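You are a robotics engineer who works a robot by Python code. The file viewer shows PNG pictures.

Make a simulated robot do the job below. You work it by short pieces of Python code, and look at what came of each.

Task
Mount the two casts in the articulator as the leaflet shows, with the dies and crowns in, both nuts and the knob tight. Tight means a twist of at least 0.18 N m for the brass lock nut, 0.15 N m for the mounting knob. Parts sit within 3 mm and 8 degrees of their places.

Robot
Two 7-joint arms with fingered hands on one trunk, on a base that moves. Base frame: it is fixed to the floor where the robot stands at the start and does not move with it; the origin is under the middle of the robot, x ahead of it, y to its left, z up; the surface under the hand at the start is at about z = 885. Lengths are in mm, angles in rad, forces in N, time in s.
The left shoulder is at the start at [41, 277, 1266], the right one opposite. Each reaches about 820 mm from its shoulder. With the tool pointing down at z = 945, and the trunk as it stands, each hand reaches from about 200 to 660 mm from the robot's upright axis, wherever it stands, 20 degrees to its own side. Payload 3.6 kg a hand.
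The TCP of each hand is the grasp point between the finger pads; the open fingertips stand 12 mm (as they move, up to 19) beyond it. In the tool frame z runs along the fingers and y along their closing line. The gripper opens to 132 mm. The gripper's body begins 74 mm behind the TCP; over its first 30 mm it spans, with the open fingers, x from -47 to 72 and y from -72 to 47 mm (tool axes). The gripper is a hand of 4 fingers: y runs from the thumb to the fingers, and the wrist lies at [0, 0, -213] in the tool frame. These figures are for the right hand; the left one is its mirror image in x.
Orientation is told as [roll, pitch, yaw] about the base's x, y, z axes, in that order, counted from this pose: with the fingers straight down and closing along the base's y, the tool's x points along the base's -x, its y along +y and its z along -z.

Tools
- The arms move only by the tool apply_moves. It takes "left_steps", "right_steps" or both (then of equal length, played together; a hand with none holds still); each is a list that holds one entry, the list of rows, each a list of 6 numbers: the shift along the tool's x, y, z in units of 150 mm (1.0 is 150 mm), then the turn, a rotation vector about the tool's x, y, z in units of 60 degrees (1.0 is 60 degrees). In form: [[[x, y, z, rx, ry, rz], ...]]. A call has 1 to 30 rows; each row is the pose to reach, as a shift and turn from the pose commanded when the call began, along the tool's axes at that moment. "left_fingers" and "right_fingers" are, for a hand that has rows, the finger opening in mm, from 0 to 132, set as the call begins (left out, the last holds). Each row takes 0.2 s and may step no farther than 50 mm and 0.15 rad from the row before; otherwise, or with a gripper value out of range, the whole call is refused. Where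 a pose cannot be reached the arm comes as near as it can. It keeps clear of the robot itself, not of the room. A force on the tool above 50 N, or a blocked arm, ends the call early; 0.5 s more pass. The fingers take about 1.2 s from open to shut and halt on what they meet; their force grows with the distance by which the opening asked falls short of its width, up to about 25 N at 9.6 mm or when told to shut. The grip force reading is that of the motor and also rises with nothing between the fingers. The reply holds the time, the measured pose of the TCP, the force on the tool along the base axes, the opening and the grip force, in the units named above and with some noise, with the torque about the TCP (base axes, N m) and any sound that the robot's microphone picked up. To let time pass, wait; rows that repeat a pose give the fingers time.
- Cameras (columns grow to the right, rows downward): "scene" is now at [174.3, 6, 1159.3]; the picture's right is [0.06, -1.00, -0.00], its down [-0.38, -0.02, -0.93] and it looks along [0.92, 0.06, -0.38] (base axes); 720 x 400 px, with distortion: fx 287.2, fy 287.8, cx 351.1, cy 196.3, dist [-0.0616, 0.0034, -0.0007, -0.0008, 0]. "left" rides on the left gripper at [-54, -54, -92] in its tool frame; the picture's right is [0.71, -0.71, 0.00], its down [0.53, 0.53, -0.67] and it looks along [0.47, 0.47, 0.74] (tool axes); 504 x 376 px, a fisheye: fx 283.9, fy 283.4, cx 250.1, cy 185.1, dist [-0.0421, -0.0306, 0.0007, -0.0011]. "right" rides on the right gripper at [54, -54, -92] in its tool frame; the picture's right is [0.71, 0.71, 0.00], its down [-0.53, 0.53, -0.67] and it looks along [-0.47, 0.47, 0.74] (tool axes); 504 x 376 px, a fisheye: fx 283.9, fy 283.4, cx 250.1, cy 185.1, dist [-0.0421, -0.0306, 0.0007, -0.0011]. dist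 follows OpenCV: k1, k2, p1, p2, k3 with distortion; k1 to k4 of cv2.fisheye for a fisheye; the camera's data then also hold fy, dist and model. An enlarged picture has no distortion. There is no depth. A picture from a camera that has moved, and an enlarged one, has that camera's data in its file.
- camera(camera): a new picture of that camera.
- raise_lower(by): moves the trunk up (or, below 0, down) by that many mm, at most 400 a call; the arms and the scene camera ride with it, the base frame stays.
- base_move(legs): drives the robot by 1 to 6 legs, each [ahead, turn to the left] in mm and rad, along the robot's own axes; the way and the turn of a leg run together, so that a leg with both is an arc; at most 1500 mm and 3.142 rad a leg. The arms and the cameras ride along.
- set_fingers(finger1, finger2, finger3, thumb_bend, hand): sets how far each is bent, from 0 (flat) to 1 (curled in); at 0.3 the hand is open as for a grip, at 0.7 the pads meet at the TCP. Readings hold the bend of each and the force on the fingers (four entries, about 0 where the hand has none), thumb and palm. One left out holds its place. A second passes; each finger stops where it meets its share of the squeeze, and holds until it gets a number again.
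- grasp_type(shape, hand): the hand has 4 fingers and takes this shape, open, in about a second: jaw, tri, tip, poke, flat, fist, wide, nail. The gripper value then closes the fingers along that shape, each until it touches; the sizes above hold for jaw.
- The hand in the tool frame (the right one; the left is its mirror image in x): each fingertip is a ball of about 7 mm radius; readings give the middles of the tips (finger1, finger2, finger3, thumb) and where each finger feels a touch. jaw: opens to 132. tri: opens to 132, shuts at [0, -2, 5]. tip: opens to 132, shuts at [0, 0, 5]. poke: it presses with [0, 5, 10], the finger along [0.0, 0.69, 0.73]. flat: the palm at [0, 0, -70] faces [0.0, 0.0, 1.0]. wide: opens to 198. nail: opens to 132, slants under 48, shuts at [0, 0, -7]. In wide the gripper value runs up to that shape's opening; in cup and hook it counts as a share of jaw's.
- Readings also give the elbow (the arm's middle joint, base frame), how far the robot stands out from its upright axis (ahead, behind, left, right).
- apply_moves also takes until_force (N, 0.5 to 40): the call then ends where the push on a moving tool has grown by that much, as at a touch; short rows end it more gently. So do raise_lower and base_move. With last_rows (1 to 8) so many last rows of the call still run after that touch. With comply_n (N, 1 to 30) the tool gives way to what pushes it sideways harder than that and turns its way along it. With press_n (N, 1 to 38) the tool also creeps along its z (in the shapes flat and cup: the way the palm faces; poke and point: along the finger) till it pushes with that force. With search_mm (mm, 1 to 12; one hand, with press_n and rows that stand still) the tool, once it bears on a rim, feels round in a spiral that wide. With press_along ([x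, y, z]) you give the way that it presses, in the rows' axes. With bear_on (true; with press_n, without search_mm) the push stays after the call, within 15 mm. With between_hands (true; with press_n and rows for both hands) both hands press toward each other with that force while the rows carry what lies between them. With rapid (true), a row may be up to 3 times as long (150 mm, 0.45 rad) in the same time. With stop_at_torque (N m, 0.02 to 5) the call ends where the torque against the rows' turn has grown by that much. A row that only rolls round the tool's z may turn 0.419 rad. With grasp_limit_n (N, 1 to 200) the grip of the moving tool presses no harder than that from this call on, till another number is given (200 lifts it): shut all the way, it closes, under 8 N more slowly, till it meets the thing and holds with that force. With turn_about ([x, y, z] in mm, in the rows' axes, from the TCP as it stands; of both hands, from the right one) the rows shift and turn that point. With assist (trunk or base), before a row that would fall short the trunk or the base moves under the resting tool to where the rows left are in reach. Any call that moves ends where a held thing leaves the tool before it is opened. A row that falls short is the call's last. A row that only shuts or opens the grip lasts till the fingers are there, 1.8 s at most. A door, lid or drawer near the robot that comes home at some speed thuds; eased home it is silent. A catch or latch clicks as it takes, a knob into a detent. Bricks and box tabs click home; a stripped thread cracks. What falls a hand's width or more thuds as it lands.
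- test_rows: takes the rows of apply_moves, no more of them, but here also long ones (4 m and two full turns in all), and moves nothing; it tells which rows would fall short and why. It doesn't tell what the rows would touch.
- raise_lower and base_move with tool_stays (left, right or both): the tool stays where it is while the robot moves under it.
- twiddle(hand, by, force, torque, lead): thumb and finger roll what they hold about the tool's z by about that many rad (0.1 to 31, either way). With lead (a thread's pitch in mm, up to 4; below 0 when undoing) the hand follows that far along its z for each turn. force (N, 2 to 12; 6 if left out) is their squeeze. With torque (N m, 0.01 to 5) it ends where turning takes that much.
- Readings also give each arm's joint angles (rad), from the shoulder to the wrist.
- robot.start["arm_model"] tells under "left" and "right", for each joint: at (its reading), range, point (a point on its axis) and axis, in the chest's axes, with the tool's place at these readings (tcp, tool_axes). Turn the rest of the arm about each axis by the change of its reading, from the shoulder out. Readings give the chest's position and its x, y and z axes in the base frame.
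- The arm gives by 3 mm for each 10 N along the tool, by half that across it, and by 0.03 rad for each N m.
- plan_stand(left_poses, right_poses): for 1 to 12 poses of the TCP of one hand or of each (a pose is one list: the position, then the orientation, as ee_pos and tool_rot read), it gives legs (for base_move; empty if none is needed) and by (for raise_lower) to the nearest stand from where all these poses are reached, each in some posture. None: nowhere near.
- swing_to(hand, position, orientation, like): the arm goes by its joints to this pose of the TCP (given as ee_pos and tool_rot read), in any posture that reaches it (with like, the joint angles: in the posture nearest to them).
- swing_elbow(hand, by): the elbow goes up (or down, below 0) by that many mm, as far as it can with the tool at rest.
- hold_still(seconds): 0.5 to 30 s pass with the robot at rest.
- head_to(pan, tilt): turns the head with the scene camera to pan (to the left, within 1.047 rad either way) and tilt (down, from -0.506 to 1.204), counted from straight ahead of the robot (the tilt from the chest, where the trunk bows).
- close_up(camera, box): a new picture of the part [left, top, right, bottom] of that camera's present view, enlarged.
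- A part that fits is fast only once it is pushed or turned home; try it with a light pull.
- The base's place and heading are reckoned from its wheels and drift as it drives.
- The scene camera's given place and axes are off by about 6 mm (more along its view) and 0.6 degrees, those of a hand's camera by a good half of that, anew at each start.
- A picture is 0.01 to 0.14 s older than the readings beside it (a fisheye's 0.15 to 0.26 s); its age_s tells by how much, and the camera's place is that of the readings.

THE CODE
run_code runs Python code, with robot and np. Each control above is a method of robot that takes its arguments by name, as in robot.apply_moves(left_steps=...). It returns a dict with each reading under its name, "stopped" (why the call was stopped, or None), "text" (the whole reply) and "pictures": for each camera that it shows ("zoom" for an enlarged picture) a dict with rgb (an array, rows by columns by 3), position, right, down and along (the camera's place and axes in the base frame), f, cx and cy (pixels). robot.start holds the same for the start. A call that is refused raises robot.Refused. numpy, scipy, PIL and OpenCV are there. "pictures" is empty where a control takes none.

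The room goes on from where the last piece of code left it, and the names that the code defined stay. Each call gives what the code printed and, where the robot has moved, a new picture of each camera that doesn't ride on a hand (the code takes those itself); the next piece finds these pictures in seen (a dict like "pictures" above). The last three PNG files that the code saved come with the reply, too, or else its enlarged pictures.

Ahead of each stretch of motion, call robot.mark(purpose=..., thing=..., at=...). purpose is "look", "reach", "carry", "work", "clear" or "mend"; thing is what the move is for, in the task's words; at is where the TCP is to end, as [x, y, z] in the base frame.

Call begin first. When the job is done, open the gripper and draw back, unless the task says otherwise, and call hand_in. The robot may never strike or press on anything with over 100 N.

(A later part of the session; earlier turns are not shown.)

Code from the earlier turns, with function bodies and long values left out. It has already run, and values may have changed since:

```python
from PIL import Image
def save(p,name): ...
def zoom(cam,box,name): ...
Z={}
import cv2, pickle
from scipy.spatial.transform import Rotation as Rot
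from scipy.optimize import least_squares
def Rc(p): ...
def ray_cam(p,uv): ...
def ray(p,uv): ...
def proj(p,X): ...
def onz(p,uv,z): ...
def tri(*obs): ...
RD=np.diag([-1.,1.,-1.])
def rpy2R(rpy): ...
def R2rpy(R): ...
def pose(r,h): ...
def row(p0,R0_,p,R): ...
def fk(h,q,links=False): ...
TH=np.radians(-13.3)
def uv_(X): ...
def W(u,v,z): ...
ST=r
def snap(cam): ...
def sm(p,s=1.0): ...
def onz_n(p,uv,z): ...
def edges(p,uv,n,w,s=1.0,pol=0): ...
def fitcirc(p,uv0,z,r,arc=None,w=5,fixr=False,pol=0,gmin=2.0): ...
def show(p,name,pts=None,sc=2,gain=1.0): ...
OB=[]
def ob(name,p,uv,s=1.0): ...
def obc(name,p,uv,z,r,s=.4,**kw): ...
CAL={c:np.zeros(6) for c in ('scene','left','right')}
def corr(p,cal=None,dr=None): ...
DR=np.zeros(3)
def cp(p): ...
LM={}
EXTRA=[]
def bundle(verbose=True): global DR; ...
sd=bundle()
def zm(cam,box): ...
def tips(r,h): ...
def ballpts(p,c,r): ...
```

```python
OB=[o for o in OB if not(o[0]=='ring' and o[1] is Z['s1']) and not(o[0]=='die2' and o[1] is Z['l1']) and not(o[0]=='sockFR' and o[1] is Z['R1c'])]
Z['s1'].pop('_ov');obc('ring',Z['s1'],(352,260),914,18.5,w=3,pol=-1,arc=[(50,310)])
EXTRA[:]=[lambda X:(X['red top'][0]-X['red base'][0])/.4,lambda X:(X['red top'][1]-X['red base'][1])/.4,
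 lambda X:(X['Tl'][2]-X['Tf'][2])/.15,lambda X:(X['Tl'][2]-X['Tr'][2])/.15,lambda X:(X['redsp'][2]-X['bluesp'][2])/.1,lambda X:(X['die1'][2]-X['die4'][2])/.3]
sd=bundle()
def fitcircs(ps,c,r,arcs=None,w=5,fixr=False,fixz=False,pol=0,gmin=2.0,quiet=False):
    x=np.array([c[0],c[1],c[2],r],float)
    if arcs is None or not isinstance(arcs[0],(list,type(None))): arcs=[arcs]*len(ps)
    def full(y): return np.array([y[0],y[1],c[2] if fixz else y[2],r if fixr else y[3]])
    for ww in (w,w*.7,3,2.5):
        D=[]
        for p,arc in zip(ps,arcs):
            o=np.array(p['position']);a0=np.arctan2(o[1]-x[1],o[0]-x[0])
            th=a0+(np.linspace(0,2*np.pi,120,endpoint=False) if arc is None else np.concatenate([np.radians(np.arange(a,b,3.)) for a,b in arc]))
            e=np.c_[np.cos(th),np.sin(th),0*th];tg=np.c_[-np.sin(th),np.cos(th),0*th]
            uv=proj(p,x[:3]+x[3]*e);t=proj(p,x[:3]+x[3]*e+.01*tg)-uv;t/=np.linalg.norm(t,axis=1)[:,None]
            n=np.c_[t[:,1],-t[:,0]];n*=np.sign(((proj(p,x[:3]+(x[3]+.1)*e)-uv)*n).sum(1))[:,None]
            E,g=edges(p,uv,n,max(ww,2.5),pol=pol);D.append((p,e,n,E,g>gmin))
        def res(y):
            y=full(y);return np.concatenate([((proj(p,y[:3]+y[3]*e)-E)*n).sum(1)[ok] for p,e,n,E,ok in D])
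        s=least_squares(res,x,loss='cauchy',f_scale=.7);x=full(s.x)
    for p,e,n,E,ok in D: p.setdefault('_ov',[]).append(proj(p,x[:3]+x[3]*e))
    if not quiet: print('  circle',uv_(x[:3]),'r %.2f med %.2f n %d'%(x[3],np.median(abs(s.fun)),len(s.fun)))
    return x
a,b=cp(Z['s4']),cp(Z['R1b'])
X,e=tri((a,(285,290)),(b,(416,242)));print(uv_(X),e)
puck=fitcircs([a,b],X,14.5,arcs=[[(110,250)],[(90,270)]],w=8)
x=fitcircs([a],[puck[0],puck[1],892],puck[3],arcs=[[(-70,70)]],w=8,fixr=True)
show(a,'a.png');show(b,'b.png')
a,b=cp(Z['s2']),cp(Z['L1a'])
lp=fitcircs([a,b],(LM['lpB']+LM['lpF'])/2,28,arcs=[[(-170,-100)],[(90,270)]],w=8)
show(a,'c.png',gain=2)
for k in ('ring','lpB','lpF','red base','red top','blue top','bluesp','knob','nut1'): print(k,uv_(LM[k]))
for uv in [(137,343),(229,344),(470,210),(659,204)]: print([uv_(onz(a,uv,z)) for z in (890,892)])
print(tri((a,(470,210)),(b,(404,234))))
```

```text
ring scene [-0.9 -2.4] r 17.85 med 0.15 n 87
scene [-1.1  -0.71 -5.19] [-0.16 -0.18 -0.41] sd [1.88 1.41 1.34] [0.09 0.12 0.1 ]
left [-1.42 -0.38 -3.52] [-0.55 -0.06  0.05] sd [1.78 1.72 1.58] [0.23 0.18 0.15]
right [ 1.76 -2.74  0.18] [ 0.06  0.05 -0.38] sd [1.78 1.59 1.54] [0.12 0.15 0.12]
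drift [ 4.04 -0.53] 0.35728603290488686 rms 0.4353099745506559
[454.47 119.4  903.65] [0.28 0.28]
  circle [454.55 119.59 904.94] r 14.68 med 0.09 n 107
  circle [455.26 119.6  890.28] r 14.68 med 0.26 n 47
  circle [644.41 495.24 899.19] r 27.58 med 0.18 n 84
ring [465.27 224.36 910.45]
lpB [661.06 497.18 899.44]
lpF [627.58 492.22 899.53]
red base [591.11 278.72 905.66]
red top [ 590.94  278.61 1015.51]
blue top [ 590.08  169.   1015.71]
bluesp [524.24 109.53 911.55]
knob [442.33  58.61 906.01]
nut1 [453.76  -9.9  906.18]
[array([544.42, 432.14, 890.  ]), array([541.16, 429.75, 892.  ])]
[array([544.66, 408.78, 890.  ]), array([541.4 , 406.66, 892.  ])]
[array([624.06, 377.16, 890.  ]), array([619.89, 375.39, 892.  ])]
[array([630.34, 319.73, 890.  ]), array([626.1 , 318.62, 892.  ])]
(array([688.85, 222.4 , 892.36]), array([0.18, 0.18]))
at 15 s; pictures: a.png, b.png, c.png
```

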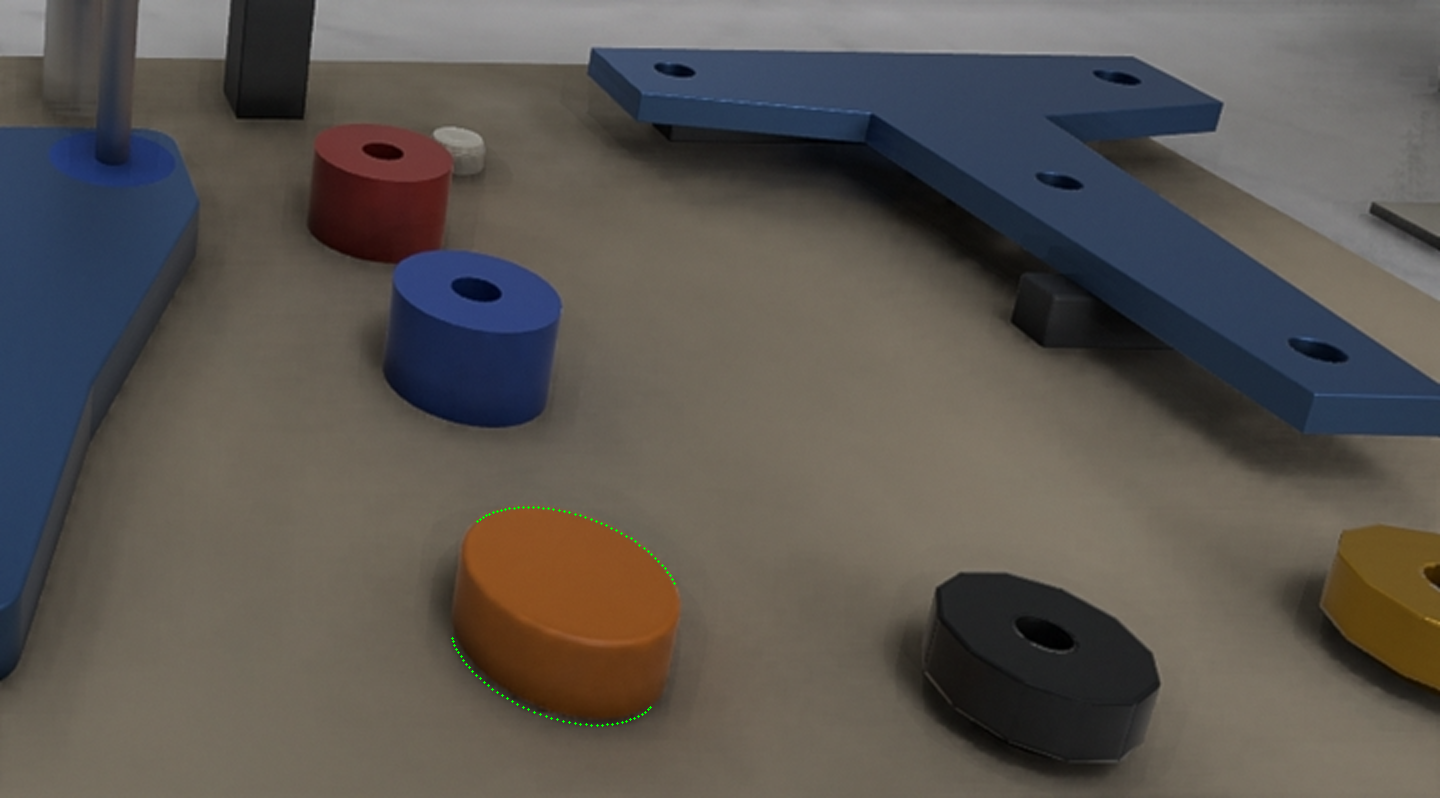

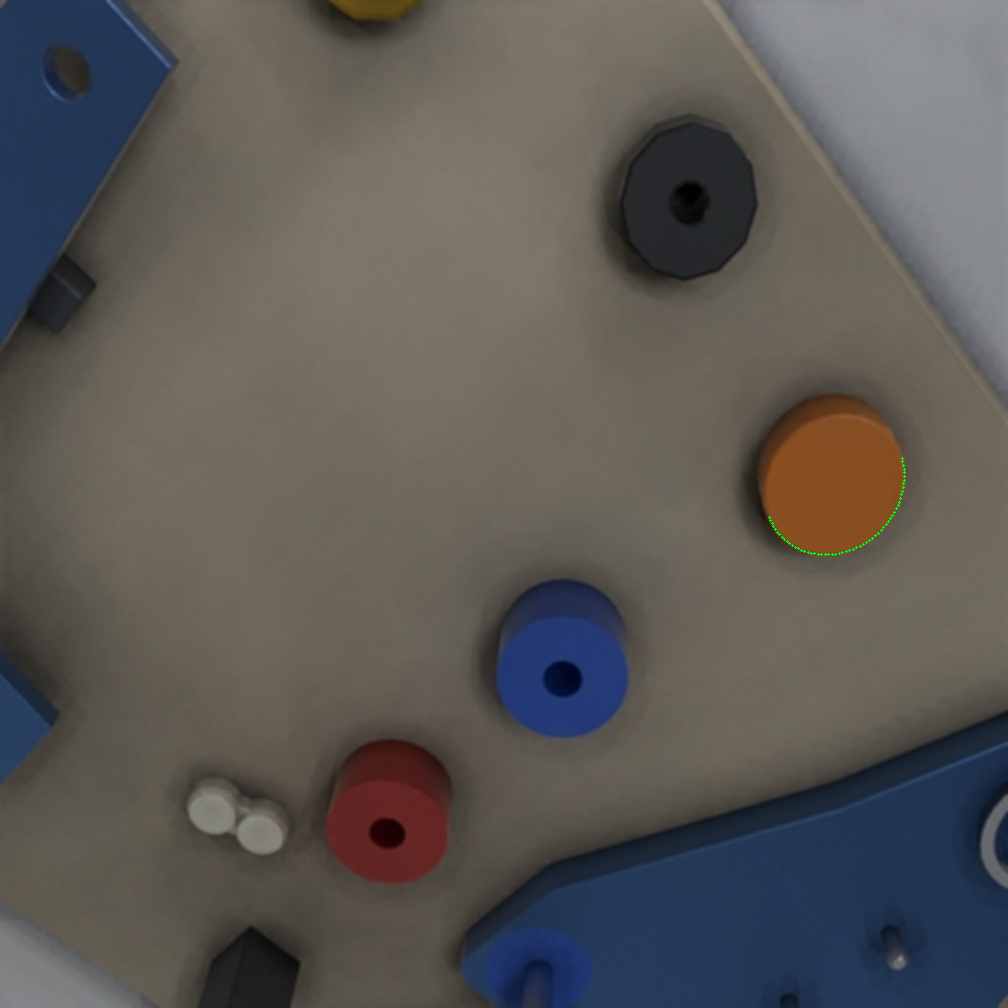

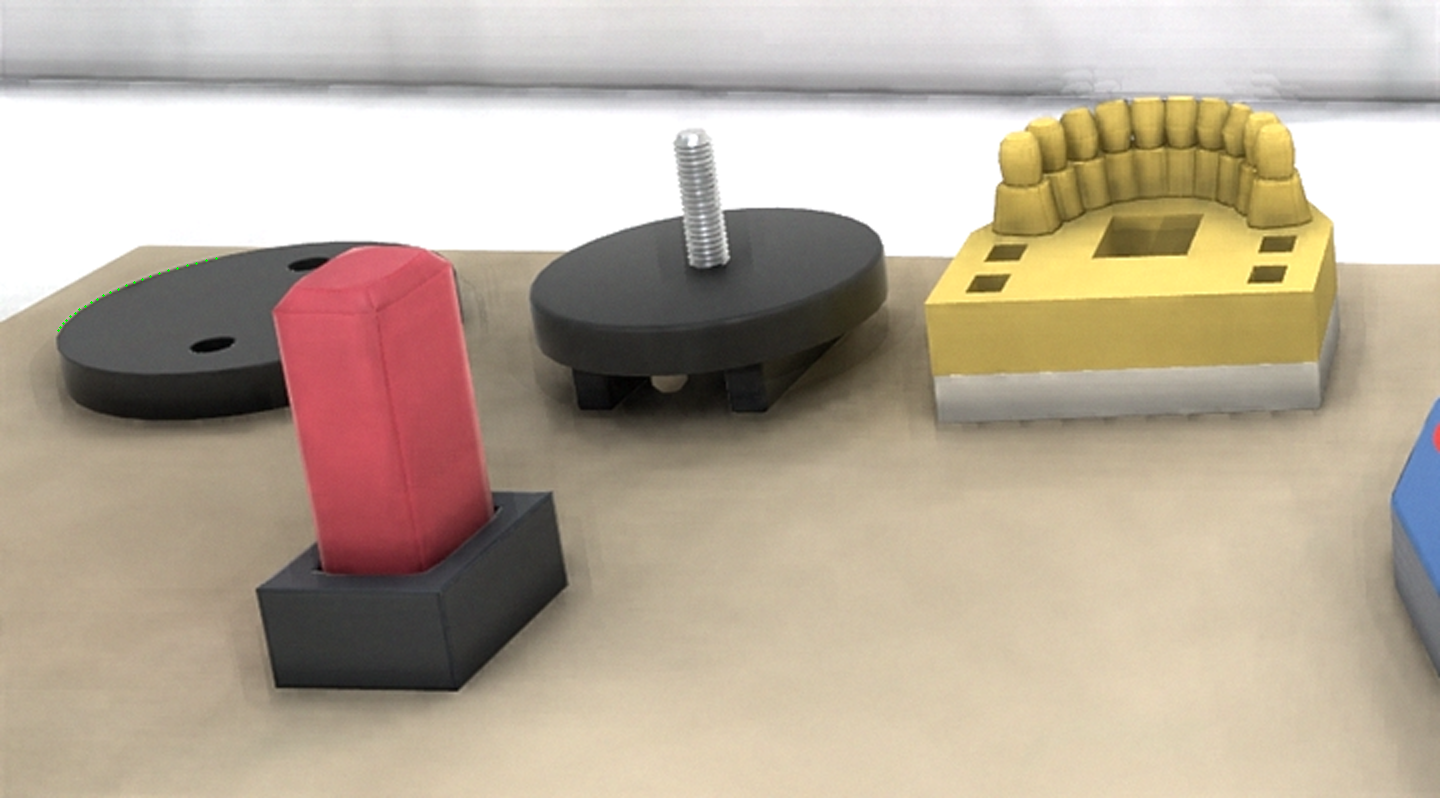

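```python
QW=Rot.from_rotvec([0,0,TH]).as_matrix()   # work -> base
def cw(p):
    o,R=corr(p);o=QW.T@o;R=QW.T@R
    q={k:v for k,v in p.items() if k!='_ov'};q.update(position=o,right=R[:,0],down=R[:,1],along=R[:,2],raw=p);return q
def uv_(X): return np.array(X,float)   # from here on all measures are in work axes
def LW(k): return QW.T@LM[k]
def q2R(q): return Rot.from_rotvec(np.radians([q[4],q[5],0])).as_matrix()@Rot.from_rotvec([0,0,np.radians(q[3])]).as_matrix()@RD
YAW={'left':0.,'right':0.}
def hand(h,r=None):
    p,R=pose(ST if r is None else r,h);return QW.T@p,QW.T@R
def cur(h,r=None):
    p,R=hand(h,r);M=R@RD;z=M[:,2];ax=np.cross([0,0,1.],z);s=np.linalg.norm(ax)
    rv=ax/s*np.arcsin(min(s,1)) if s>1e-9 else np.zeros(3)
    M2=Rot.from_rotvec(-rv).as_matrix()@M;y=np.degrees(np.arctan2(M2[1,0],M2[0,0]))
    y+=360*np.round((YAW[h]-y)/360)
    return np.r_[p,y,np.degrees(rv[:2])]
def Q6(q): q=list(q);return np.array(q+[0.]*(6-len(q)),float)
def dense(q0,wps,blend=40):
    P=[q0]+[Q6(w) for w in wps];out=[P[0]]
    L=lambda a,b:max(np.linalg.norm((a-b)[:3]),1e-6)
    last=P[0]
    for i in range(1,len(P)):
        if i<len(P)-1:
            b=blend[i-1] if isinstance(blend,(list,tuple)) else blend
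            fa=min(b/L(P[i-1],P[i]),.5 if i>1 else .8);fb=min(b/L(P[i],P[i+1]),.5 if i<len(P)-2 else .8)
            A=P[i]+(P[i-1]-P[i])*fa;B=P[i]+(P[i+1]-P[i])*fb
            out+=list(np.linspace(last,A,60)[1:]);t=np.linspace(0,1,40)[1:,None]
            out+=list((1-t)**2*A+2*t*(1-t)*P[i]+t**2*B);last=B
        else: out+=list(np.linspace(last,P[i],60)[1:])
    return np.array(out)
def cost(D,step,astep):
    d=np.diff(D,axis=0);return np.r_[0,np.cumsum(np.maximum(np.linalg.norm(d[:,:3],axis=1)/step,np.linalg.norm(d[:,3:],axis=1)/astep)+1e-9)]
def profile(T,n=None,ease=True):
    def w(n):
        v=np.ones(n)
        if ease and n>=3: v[0]=.6;v[-1]=.4
        if ease and n>=6: v[-2]=.75
        return v
    if n is None:
        n=1
        while w(n).sum()<T: n+=1
    v=w(n);return np.cumsum(v)/v.sum()
def plan(left=None,right=None,step=42,astep=8,blend=40,ease=True,hold=0):
    H={h:w for h,w in (('left',left),('right',right)) if w is not None};D={};C={}
    for h,w in H.items():
        if np.ndim(w[0])==0: w=[w]
        D[h]=dense(cur(h),w,blend);C[h]=cost(D[h],step,astep)
    n=max(len(profile(C[h][-1],ease=ease)) for h in H);f=profile(0,n,ease);kw={};Qs={}
    for h in H:
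        Qs[h]=np.array([np.interp(f*C[h][-1],C[h],D[h][:,k]) for k in range(6)]).T
        p0,R0=hand(h);rows=[[float(x) for x in row(p0,R0,q[:3],q2R(q))] for q in Qs[h]]
        kw[h+'_steps']=[rows+[rows[-1]]*hold]
    return kw,Qs
def rep(r,hs=('left','right')):
    if r.get('stopped'): print('STOPPED:',r['stopped'])
    known=tuple(ST.keys())
    for l in r['text'].split('\n'):
        if l.split(':')[0] not in robot.start: print('  >',l)
    for h in hs:
        print('%s t=%.1f'%(h,r['time_s']),cur(h,r),'F',QW.T@np.array(r[h+'_wrist_force']),'T',np.round(QW.T@np.array(r[h+'_torque']),3).tolist(),'open',r[h+'_opening'],'grip',r[h+'_finger_force'],r[h+'_finger forces'],'j',r[h+'_joint angles'][3:])
def go(left=None,right=None,step=42,astep=8,blend=40,ease=True,hold=0,test=False,**opt):
    global ST
    kw,Qs=plan(left,right,step,astep,blend,ease,hold)
    if test:
        print('rows',len(list(kw.values())[0][0]),robot.test_rows(**kw)['text']);return
    r=robot.apply_moves(**kw,**opt);ST=r
    for h in Qs: YAW[h]=Qs[h][-1][3] if not r.get('stopped') else cur(h,r)[3]
    rep(r,tuple(Qs));return r
def do(name,hs=(),**kw):
    global ST
    r=getattr(robot,name)(**kw);ST=r;rep(r,hs);return r
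def mark(purpose,thing,q): robot.mark(purpose=purpose,thing=thing,at=[float(x) for x in QW@np.array(q[:3],float)])
print(cur('left'),cur('right'))
go(left=[(600,470,1020,-36.7),(644.4,495,950,-36.7)],right=[(454.6,119.6,960,45)],test=True)
```

```text
[ 469.85  388.82 1058.2     0.98   -0.06    0.17] [ 473.98   56.66 1121.8     0.87   -0.06    0.23]
rows 8 every row is in reach
left fingertips at the last pose, as now bent (base frame): [[786.0, 278.0, 947.0], [795.0, 381.0, 947.0], [693.0, 390.0, 947.0], [684.0, 287.0, 947.0]]
right fingertips at the last pose, as now bent (base frame): [[408.0, -26.0, 956.0], [431.0, 73.0, 956.0], [530.0, 50.0, 957.0], [507.0, -50.0, 956.0]]
at 15 s; pictures: scene
```

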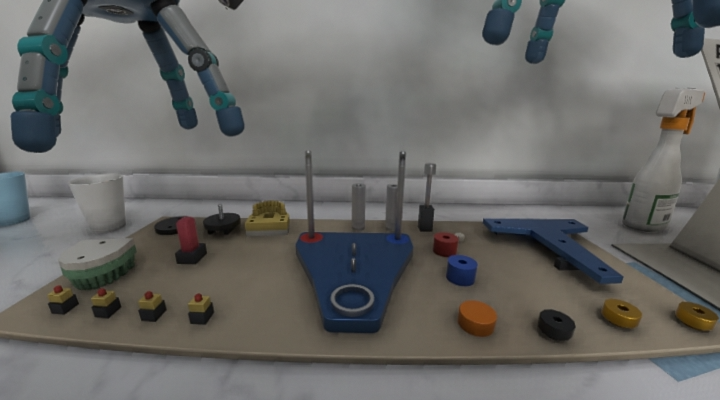

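```python
mark("reach","orange incisal table and lower mounting plate",(454.6,119.6,955))
r=go(left=[(620,485,1020,-36.7),(644.4,495,950,-36.7)],right=[(454.6,119.6,955,45)],left_fingers=74,right_fingers=48,step=36)
print(r['left_fingertips'],r['right_fingertips'],r['left_bend'],r['right_bend'],r['chest position'])
def snap(cam):
    p=robot.camera(camera=cam)['pictures'][cam];p['cam']=cam;p['ep']=1;return p
L2=snap('left');R2=snap('right');P2=snap('scene');save(L2,'a.png');save(R2,'b.png')
```

```text
> left joints allow a turn about the tool's z of: [1.396, -4.538]
  > right joints allow a turn about the tool's z of: [3.665, -2.094]
left t=18.0 [642.98 493.66 950.1  -36.66  -0.23  -0.12] F [-1.08  0.67 -0.1 ] T [0.017, 0.014, -0.01] open 73.5 grip 0.1 [0.0, 0.1, 0.1, 0.0, 0.1, 0.0] j [1.302, -1.628, 1.621, -1.527]
right t=18.0 [454.43 121.09 957.1   45.1   -0.08   0.08] F [-0.22  0.05 -0.8 ] T [-0.002, 0.01, 0.01] open 47.5 grip 0.1 [0.0, 0.0, 0.0, 0.0, 0.0, 0.0] j [2.044, 1.55, -1.658, -0.761]
[[-43.9, 0.4, 5.1], [-0.6, 44.0, 4.2], [44.1, 0.4, 5.1], [0.2, -44.4, 4.6]] [[29.6, 0.3, 5.6], [-0.5, 30.1, 4.3], [-30.1, 0.1, 5.5], [0.2, -31.3, 5.3]] [0.48, 0.48, 0.48, 0.48] [0.56, 0.56, 0.56, 0.55] [142.8, 190.4, 1147.9]
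at 18 s; pictures: scene, a.png, b.png
```

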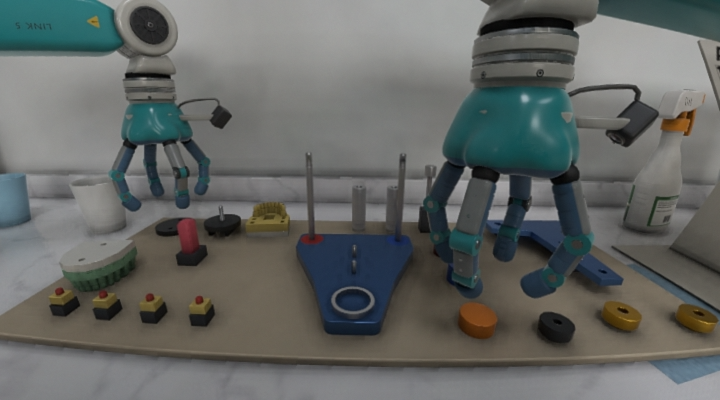

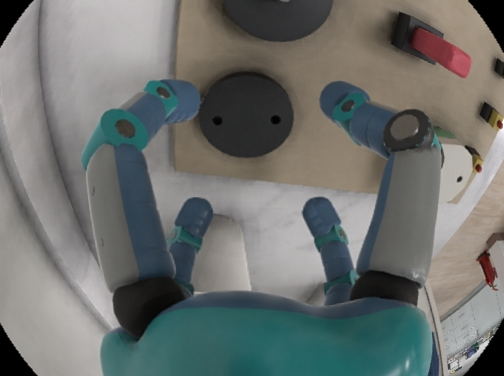

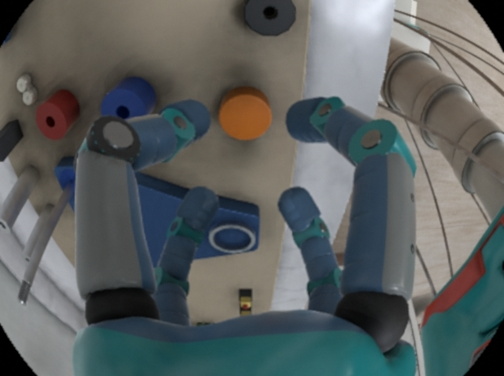

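```python
def look(cam,X,half,base=None):
    b=cw(base if base is not None else snap(cam));X=np.array(X,float)
    d=X-b['position'];d/=np.linalg.norm(d);a=np.cross(d,b['down']);a/=np.linalg.norm(a);c=np.cross(d,a)
    uv=proj(b,np.array([X+half*(i*a+j*c) for i,j in ((1,0),(-1,0),(0,1),(0,-1))]));H,Wd=b['rgb'].shape[:2]
    box=[max(0,uv[:,0].min()),max(0,uv[:,1].min()),min(Wd,uv[:,0].max()),min(H,uv[:,1].max())]
    if box[2]-box[0]<8 or box[3]-box[1]<8: return None
    return cw(zm(cam,np.round(box)))
def sheet(ims,name,cols=3,size=None):
    ims=[i for i in ims if i is not None]
    if size: ims=[cv2.resize(i,(int(i.shape[1]*size/i.shape[0]),size),interpolation=cv2.INTER_AREA) for i in ims]
    h=max(i.shape[0] for i in ims);w=max(i.shape[1] for i in ims);cols=min(cols,len(ims));rows=-(-len(ims)//cols)
    S_=np.zeros((rows*h,cols*w,3),np.uint8)
    for k,i in enumerate(ims): S_[k//cols*h:k//cols*h+i.shape[0],k%cols*w:k%cols*w+i.shape[1]]=i
    Image.fromarray(S_).save(name)
CIRC={'ring':(18.5,dict(pol=-1)),'red base':(14.3,{}),'redsp':(4.25,{}),'bluesp':(4.25,{}),'Tl':(4.55,{}),'Tr':(4.55,{}),'Tm':(4.,{}),'Tf':(3.8,{}),'lpB':(3.,{}),'lpF':(3.,{}),'ucB':(3.,{}),'ucF':(3.,{}),'knob':(3.6,{}),'nut1':(4.4,{}),'nut2':(4.4,{}),'sl1':(4.2,{}),'sl2':(4.2,{})}
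def autoobs(cam,names,add=True):
    b=snap(cam);ims=[]
    for n in names:
        r0,kw=CIRC[n];X=LW(n);p=look(cam,X,max(r0*1.6,np.linalg.norm(X-cw(b)['position'])*.16),b)
        if p is None: continue
        kw=dict(kw)
        if n=='ring' and cam=='scene': kw['arc']=[(60,300)]
        px=p['f']/np.linalg.norm(X-p['position'])
        f=fitcirc(p,X,X[2],r0,w=max(3,min(r0*.6,2.2)*px),**kw);ok=f['med']<.3 and abs(f['r']-r0)<.45 and f['n']>50
        print(cam,n,'d',f['c']-X,'r %.2f med %.2f n %d'%(f['r'],f['med'],f['n']),'' if ok else 'REJECT')
        if ok and add: ob(n,p['raw'],f['uv'],max(.4,.08*px))
        ims.append(show(p,None,sc=1,gain=1.5))
    return ims
ims=autoobs('left',['lpB','lpF','ucF'])+autoobs('right',['ring','redsp','bluesp','knob'])+autoobs('scene',['ring','red base','lpF','ucB','ucF','knob','nut1','Tf'])
sheet(ims,'a.png',5,300)
```

```text
left lpB d [-12.37 -31.06   0.  ] r 34.30 med 0.00 n 2 REJECT
left lpF d [1.9  3.74 0.  ] r 1.99 med 0.46 n 41 REJECT
left ucF d [-0.65  2.65  0.  ] r 3.07 med 0.08 n 120 
right ring d [ 1.73 -2.57  0.  ] r 18.22 med 0.10 n 120 
right redsp d [ 0.41 -1.51  0.  ] r 4.42 med 0.05 n 120 
right bluesp d [ 1.01 -1.42  0.  ] r 4.47 med 0.12 n 120 
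right knob d [ 1.85 -0.36  0.  ] r 3.65 med 0.54 n 99 REJECT
scene ring d [-0.14 -0.08  0.  ] r 18.44 med 0.07 n 80 
scene red base d [-0.28 -0.07  0.  ] r 14.37 med 0.03 n 113 
scene lpF d [-0.13 -0.33  0.  ] r 2.90 med 0.08 n 120 
scene ucB d [-0.03 -0.08  0.  ] r 2.96 med 0.07 n 120 
scene ucF d [-0.21 -0.31  0.  ] r 2.97 med 0.07 n 120 
scene knob d [ 0.28 -0.12  0.  ] r 3.26 med 0.17 n 120 
scene nut1 d [0.05 0.14 0.  ] r 4.17 med 0.19 n 120 
scene Tf d [-0.18  0.22  0.  ] r 3.90 med 0.10 n 120
at 18 s; pictures: none, as the robot has not moved
```

```python
bundle()
p=cw(L2)
for n,uv in (('lpB',(217,120)),('lpF',(276,120))):
    X=onz(p,uv,LW(n)[2]);q=look('left',X,22,L2);f=fitcirc(q,X,X[2],3,w=8);print(n,f['c']-LW(n),f['r'],f['med']);ob(n,q['raw'],f['uv'],.8)
sd=bundle()
for k in ('ring','lpB','lpF','red base','red top','blue top','bluesp','knob','nut1'): print(k,LW(k),sd[k])
L2z=look('left',hand('left')[0],75);R2z=look('right',hand('right')[0],65)
sheet([show(L2z,None,np.concatenate([ballpts(L2z,QW.T@c,7) for c in tips(ST,'left')]),sc=1,gain=1.3),show(R2z,None,np.concatenate([ballpts(R2z,QW.T@c,7) for c in tips(ST,'right')]),sc=1,gain=1.3)],'a.png')
q=look('scene',hand('right')[0],50);show(q,'b.png',np.concatenate([ballpts(q,QW.T@c,7) for c in tips(ST,'right')]),sc=1,gain=1.5)
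q=look('scene',hand('left')[0],50);show(q,'c.png',np.concatenate([ballpts(q,QW.T@c,7) for c in tips(ST,'left')]),sc=1,gain=1.5);
```

```text
scene [-3.03 -1.02 -4.71] [-0.13 -0.21 -0.43] sd [0.93 1.18 0.83] [0.08 0.11 0.09]
left [-4.18 -0.04 -3.46] [-0.56 -0.15 -0.08] sd [1.21 1.32 1.28] [0.18 0.16 0.12]
right [ 1.82 -0.77  0.59] [ 0.05  0.01 -0.45] sd [0.81 1.07 1.04] [0.09 0.13 0.11]
drift [ 3.95 -1.79] 0.36256127808440086 rms 0.4333392924449756
lpB [1.64 1.11 0.  ] 3.08755514218589 0.23643199649086155
lpF [1.36 0.83 0.  ] 3.1351305453292024 0.19478497055962649
scene [-2.87 -1.25 -4.6 ] [-0.11 -0.18 -0.4 ] sd [0.88 1.18 0.82] [0.08 0.11 0.09]
left [-4.1  -0.21 -4.15] [-0.57 -0.29 -0.06] sd [0.87 1.33 1.23] [0.18 0.12 0.11]
right [ 1.54 -0.99  0.22] [ 0.   -0.05 -0.44] sd [0.77 1.06 1.  ] [0.09 0.12 0.11]
drift [ 3.58 -1.89] 0.36563852992127177 rms 0.4406206431901381
ring [467.56 226.16 909.65] [0.7  0.75 1.35]
lpB [666.   501.99 898.19] [1.04 1.33 1.51]
lpF [631.87 496.43 898.48] [0.96 1.26 1.45]
red base [594.21 280.91 904.95] [0.89 0.84 1.4 ]
red top [ 593.98  280.8  1015.52] [0.96 0.86 1.36]
blue top [ 592.83  170.45 1015.77] [1.01 0.8  1.37]
bluesp [526.75 110.6  910.88] [0.68 0.7  1.4 ]
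knob [444.38  59.4  905.46] [0.64 0.73 1.41]
nut1 [455.85  -9.49 905.48] [0.65 0.76 1.44]
at 18 s; pictures: a.png, b.png, c.png
```

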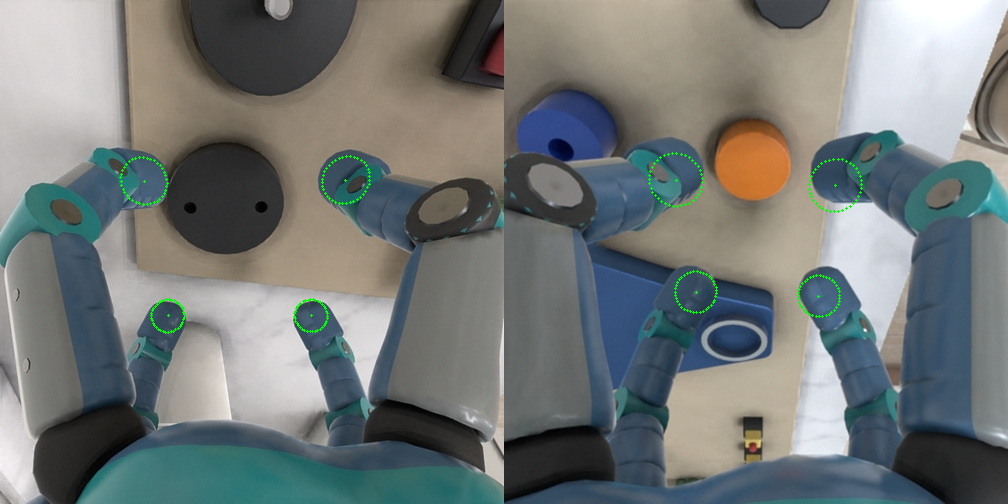

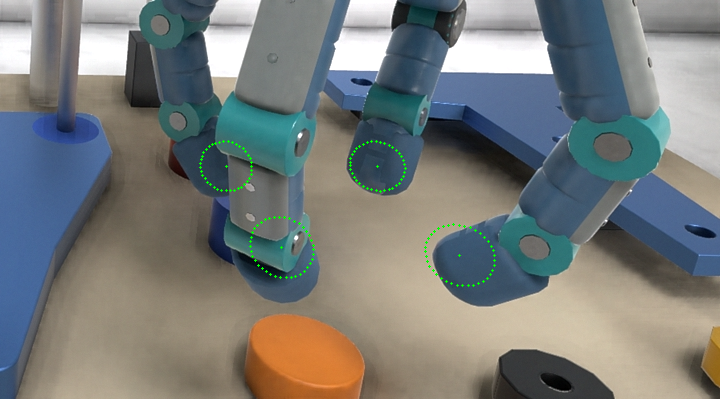

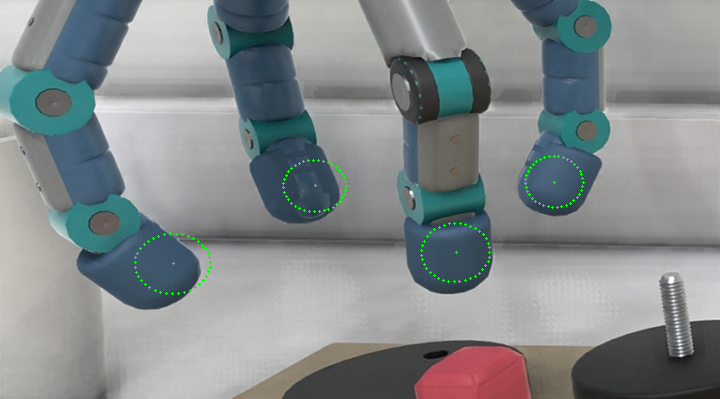

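```python
a=cw(Z['s4']);b=look('right',(456,120,903),28)
X,e=tri((a,(285,290)),(cw(Z['R1b']),(416,242)));X[2]+=1
puck=fitcircs([a,b],X,14.7,arcs=[[(110,250)],[(90,270)]],w=10)
mark("reach","orange incisal table",(puck[0],puck[1],906.5))
r=go(right=[(puck[0],puck[1],925,45),(puck[0],puck[1],906.5,45)],step=18)
q=look('scene',hand('right')[0],40);show(q,'a.png',np.concatenate([ballpts(q,QW.T@c,7) for c in tips(ST,'right')]),sc=1,gain=1.5)
q=look('right',hand('right')[0],45);show(q,'b.png',np.concatenate([ballpts(q,QW.T@c,7) for c in tips(ST,'right')]),sc=1,gain=1.5);
```

```text
circle [456.75 120.83 904.29] r 14.89 med 0.11 n 107
  > right_touch: [[30.2, 0.5, 13.1], [-1.4, 29.4, 12.9], [-29.8, 0.3, 12.8], -]
  > right joints allow a turn about the tool's z of: [3.84, -2.094]
right t=19.3 [457.24 120.52 906.4   45.1   -0.08   0.08] F [ 0.21 -0.88  0.6 ] T [0.017, 0.014, 0.01] open 47.5 grip 0.1 [0.4, 0.4, 0.5, 0.0, 0.1, 0.0] j [2.026, 1.429, -1.595, -0.784]
at 19 s; pictures: scene, a.png, b.png
```

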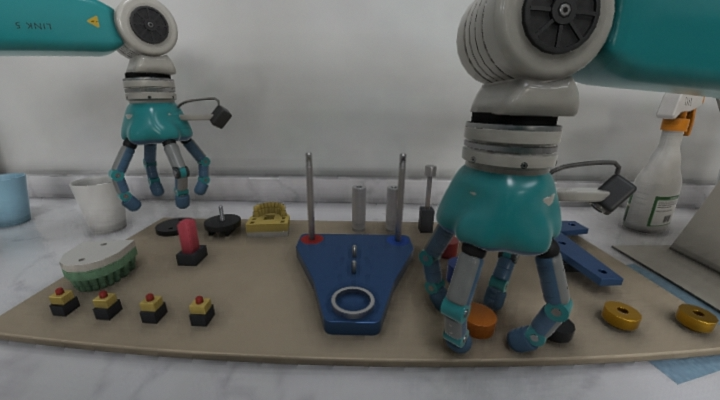

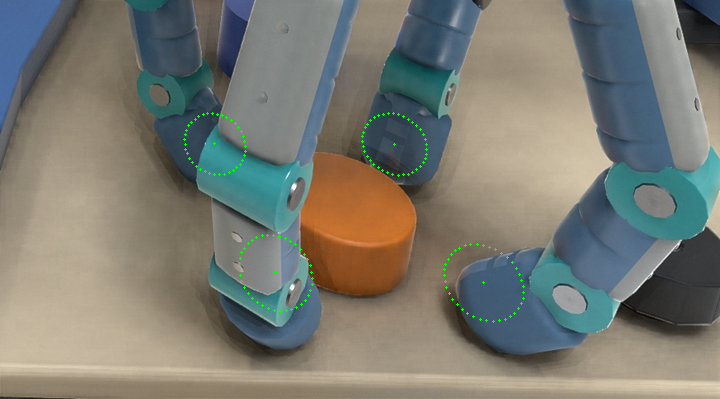

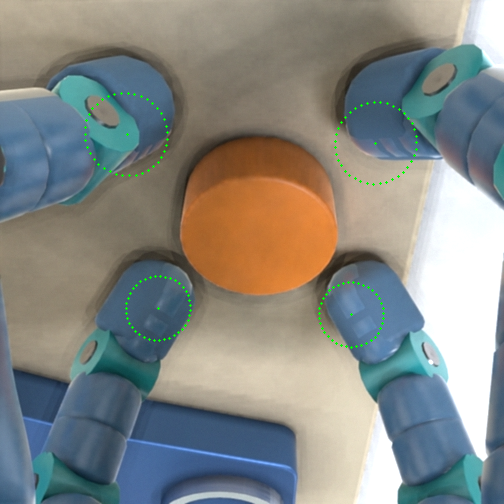

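```python
ZB=893.3
EXTRA+=[lambda X:(X['redsp'][2]-ZB-20)/.2,lambda X:(X['lpB'][2]-ZB-8)/.25,lambda X:(X['lpF'][2]-ZB-8)/.25,lambda X:(X['red base'][2]-ZB-14.1)/.3]
sd=bundle()
for k in ('ring','lpB','lpF','red base','red top','blue top','bluesp','knob','nut1','Tl','Tr'): print(k,LW(k),sd[k])
a=cw(Z['s4']);b=look('right',(456,120,903),28)
puck=fitcircs([a,b],puck[:3]+[0,0,2.5],14.7,arcs=[[(110,250)],[(90,270)]],w=10)
mark("reach","orange incisal table",(puck[0],puck[1],909.5))
r=go(right=[(puck[0],puck[1],909.5,45)],hold=3,right_fingers=10,grasp_limit_n=12)
print(r['right_fingertips'])
```

```text
scene [-2.59 -3.08 -4.98] [-0.04 -0.14 -0.35] sd [0.87 0.56 0.7 ] [0.07 0.1  0.06]
left [-3.87  0.9  -6.17] [-0.54 -0.33 -0.03] sd [0.85 1.19 0.7 ] [0.17 0.11 0.11]
right [ 1.71  0.24 -1.31] [-0.03 -0.13 -0.42] sd [0.68 0.71 0.59] [0.08 0.11 0.1 ]
drift [ 3.05 -1.66] 0.3675659467234214 rms 0.44687188665747785
ring [467.74 225.8  912.01] [0.58 0.73 0.24]
lpB [665.9  500.84 901.2 ] [1.02 1.2  0.21]
lpF [631.93 495.44 901.3 ] [0.95 1.16 0.2 ]
red base [594.29 280.35 907.48] [0.74 0.79 0.2 ]
red top [ 594.03  280.23 1017.9 ] [0.83 0.81 0.46]
blue top [ 592.66  169.99 1018.12] [0.92 0.74 0.46]
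bluesp [526.71 110.35 913.26] [0.57 0.67 0.2 ]
knob [444.41  59.31 907.72] [0.57 0.72 0.36]
nut1 [455.82  -9.52 907.69] [0.59 0.73 0.39]
Tl [636.35  21.35 913.86] [0.71 0.74 0.32]
Tr [634.75 -88.81 913.9 ] [0.76 0.79 0.36]
  circle [456.76 120.53 906.99] r 14.32 med 0.16 n 81
  > left_mean force: [0.1, 0.19, 0.18]
  > right_mean force: [-0.14, 0.03, 0.03]
  > right_touch: [[13.7, 0.5, 5.2], [0.1, 14.9, 4.9], [-15.5, 0.0, 4.5], [-0.1, -13.6, 4.9]]
  > right joints allow a turn about the tool's z of: [3.84, -2.094]
right t=20.3 [456.49 118.9  908.4   44.93   0.2   -0.28] F [ 0.1   0.44 -1.  ] T [0.034, -0.013, -0.01] open 25.5 grip 11.9 [10.8, 10.8, 10.5, 0.0, 10.6, 0.0] j [2.035, 1.431, -1.595, -0.778]
[[17.9, -0.2, 4.6], [0.3, 19.1, 4.3], [-19.2, -0.5, 5.3], [-0.1, -18.2, 4.7]]
at 20 s; pictures: scene, 159_zoom.png
```

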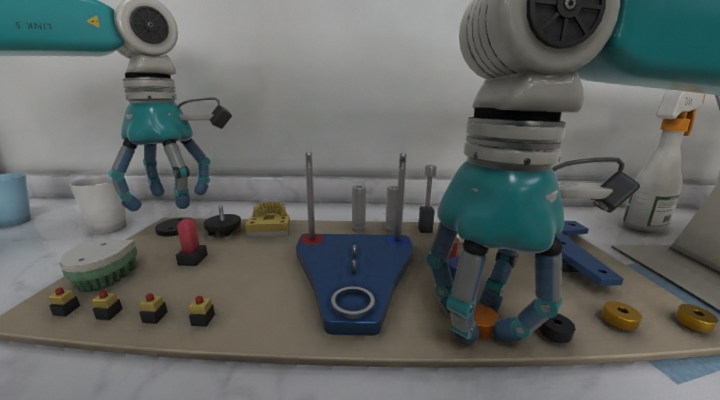

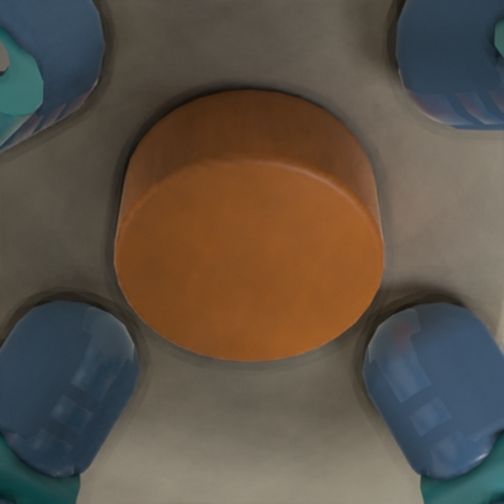

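```python
ring=LW('ring')
mark("carry","orange incisal table",(ring[0],ring[1],924))
c=cur('right')
r=go(right=[(c[0],c[1],950,45),(ring[0],ring[1],950,45),(ring[0],ring[1],939,45)],step=26,blend=22)
p,R=hand('right')
a=look('scene',p-[0,0,15],30);b=look('right',p-[0,0,15],30)
x=fitcircs([a,b],p-[0,0,1],14.7,arcs=[[(160,200)],[(-180,180)]],w=12)
print(x[:3]-p)
show(a,'a.png',gain=1.5,sc=1);show(b,'b.png',gain=1.5);
```

```text
> right_touch: [[14.2, -0.3, 5.1], [-0.4, 15.4, 4.7], [-15.1, 0.2, 4.7], [0.7, -14.5, 5.6]]
  > right joints allow a turn about the tool's z of: [3.84, -2.269]
right t=22.2 [467.3  227.92 939.5   45.16   0.16   0.  ] F [ 0.14 -0.17 -0.4 ] T [0.021, -0.046, -0.03] open 25.6 grip 11.6 [10.9, 10.8, 10.6, 0.1, 10.5, 0.0] j [1.733, 1.482, -1.641, -0.738]
  circle [466.06 226.55 938.71] r 14.97 med 0.75 n 84
[-1.24 -1.37 -0.79]
at 22 s; pictures: scene, a.png, b.png
```

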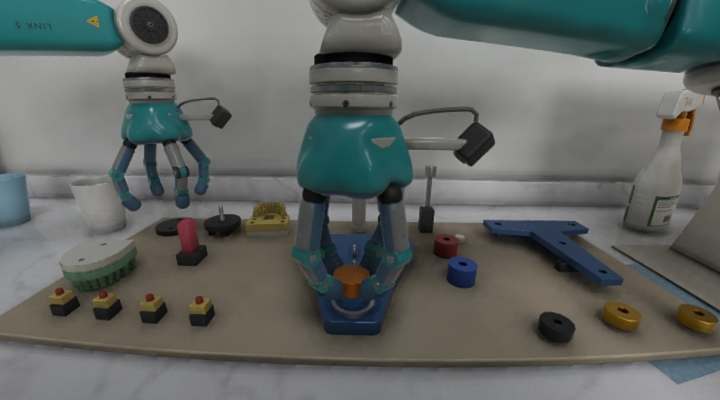

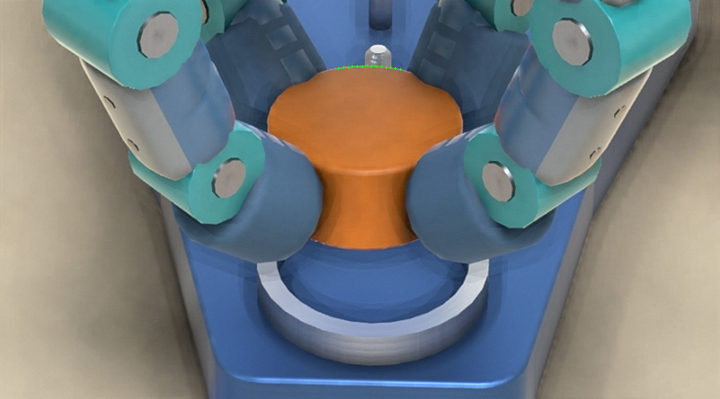

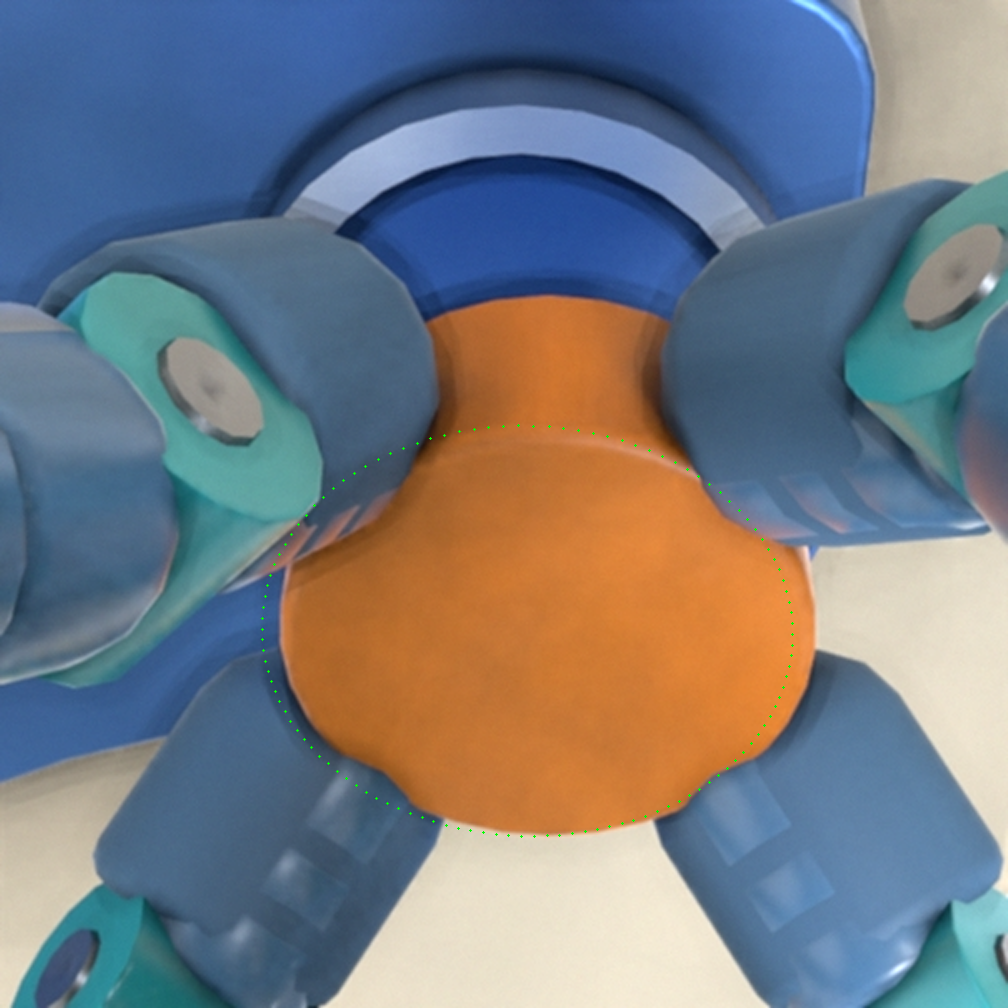

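```python
a.pop('_ov');b.pop('_ov')
x=fitcircs([a,b],p+[-2.4,-1.4,-.8],14.8,arcs=[[(165,195),(80,110),(250,280)],[(80,105),(160,200),(255,280)]],w=8)
print('puck-tcp',x[:3]-p)
xr=fitcircs([a,b],ring,15.6,arcs=[[(-80,80)],[(-40,40)]],w=8,pol=1)
xr2=fitcircs([a,b],ring,18.5,arcs=[[(-80,80)],[(-40,40)]],w=8,pol=-1)
f=fitcirc(b,ring,ring[2],15.6,arc=[(-40,40)],w=8,pol=1,fixr=True);print(f)
show(a,'a.png',gain=1.5,sc=1);show(b,'b.png',gain=1.5);
ims=autoobs('right',['red base','knob','bluesp'],add=False)
for i in range(5):
    s_=snap('right');print(s_['position'],s_['along'])
```

```text
circle [464.93 227.   937.87] r 15.22 med 0.27 n 52
puck-tcp [-2.37 -0.92 -1.63]
  circle [467.72 225.69 911.89] r 15.38 med 0.11 n 66
  circle [467.79 225.69 911.86] r 18.56 med 0.17 n 67
{'c': array([466.88, 225.48, 912.01]), 'r': np.float64(15.6), 'uv': array([260.73, 186.98]), 'med': np.float64(0.12279522673102176), 'n': np.int64(27)}
right red base d [-0.25 -0.15  0.  ] r 14.57 med 0.11 n 102 
[ 487.5   38.2 1031.6] [ 0.15  0.65 -0.74]
[ 487.5   38.2 1031.6] [ 0.15  0.65 -0.74]
[ 487.5   38.2 1031.6] [ 0.15  0.65 -0.74]
[ 487.5   38.2 1031.6] [ 0.15  0.65 -0.74]
[ 487.5   38.2 1031.6] [ 0.15  0.65 -0.74]
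at 22 s; pictures: a.png, b.png
```

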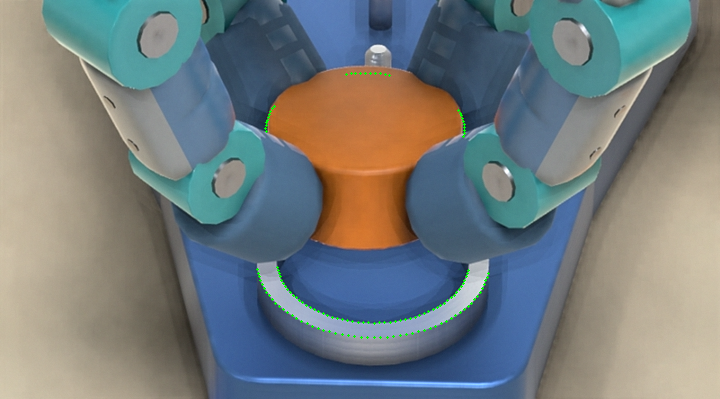

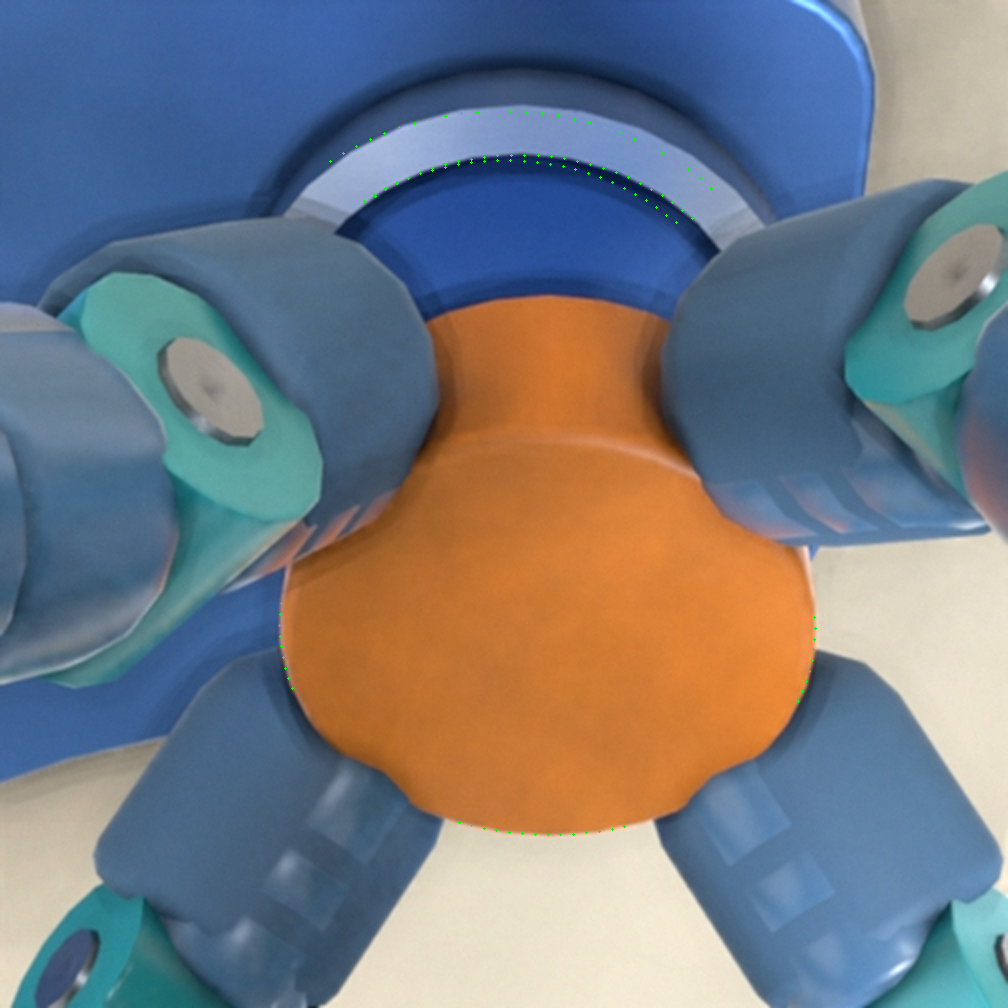

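```python
print(ST['pictures'].keys())
def mount(h,r,pic):
    p,R=pose(r,h);return R.T@(pic['position']-p), R.T@Rc(pic)
for k,pic in ST['pictures'].items():
    if k!='scene': print(k,pic['position'],*mount(k,ST,pic))
r=do('hold_still',('left','right'),seconds=0.5)
for h in ('left','right'):
    s_=snap(h);t,M=mount(h,r,s_);print(h,s_['position'],t,np.round(M.T,4).tolist())
print(r['chest position'])
```

```text
dict_keys([])
  > left_mean force: [0.03, -0.14, 0.45]
  > right_mean force: [-0.02, 0.51, -0.05]
  > right_touch: [[14.0, -0.4, 5.7], [-0.1, 15.0, 4.9], [-14.9, -0.4, 4.3], [-0.5, -14.1, 5.5]]
left t=22.7 [642.88 493.63 950.3  -36.66  -0.19  -0.07] F [-0.53  0.08 -0.3 ] T [-0.021, 0.046, -0.03] open 73.5 grip 0.3 [0.1, 0.0, 0.0, 0.1, 0.0, 0.0] j [1.302, -1.628, 1.623, -1.527]
right t=22.7 [467.15 227.67 939.2   45.16   0.2   -0.04] F [-0.05 -0.22  0.5 ] T [0.0, 0.0, 0.01] open 25.6 grip 12.2 [10.9, 10.9, 10.7, 0.1, 10.7, 0.0] j [1.735, 1.482, -1.639, -0.737]
left [ 732.5  257.8 1042.8] [-53.16 -53.37 -92.23] [[0.7063, -0.7079, -0.0008], [0.5245, 0.5241, -0.671], [0.4755, 0.4735, 0.7414]]
right [ 487.3   37.9 1031.3] [ 56.67 -54.14 -92.38] [[0.7063, 0.7079, 0.0005], [-0.5272, 0.5265, -0.667], [-0.4724, 0.4709, 0.745]]
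[142.8, 190.4, 1147.9]
at 23 s; pictures: scene
```

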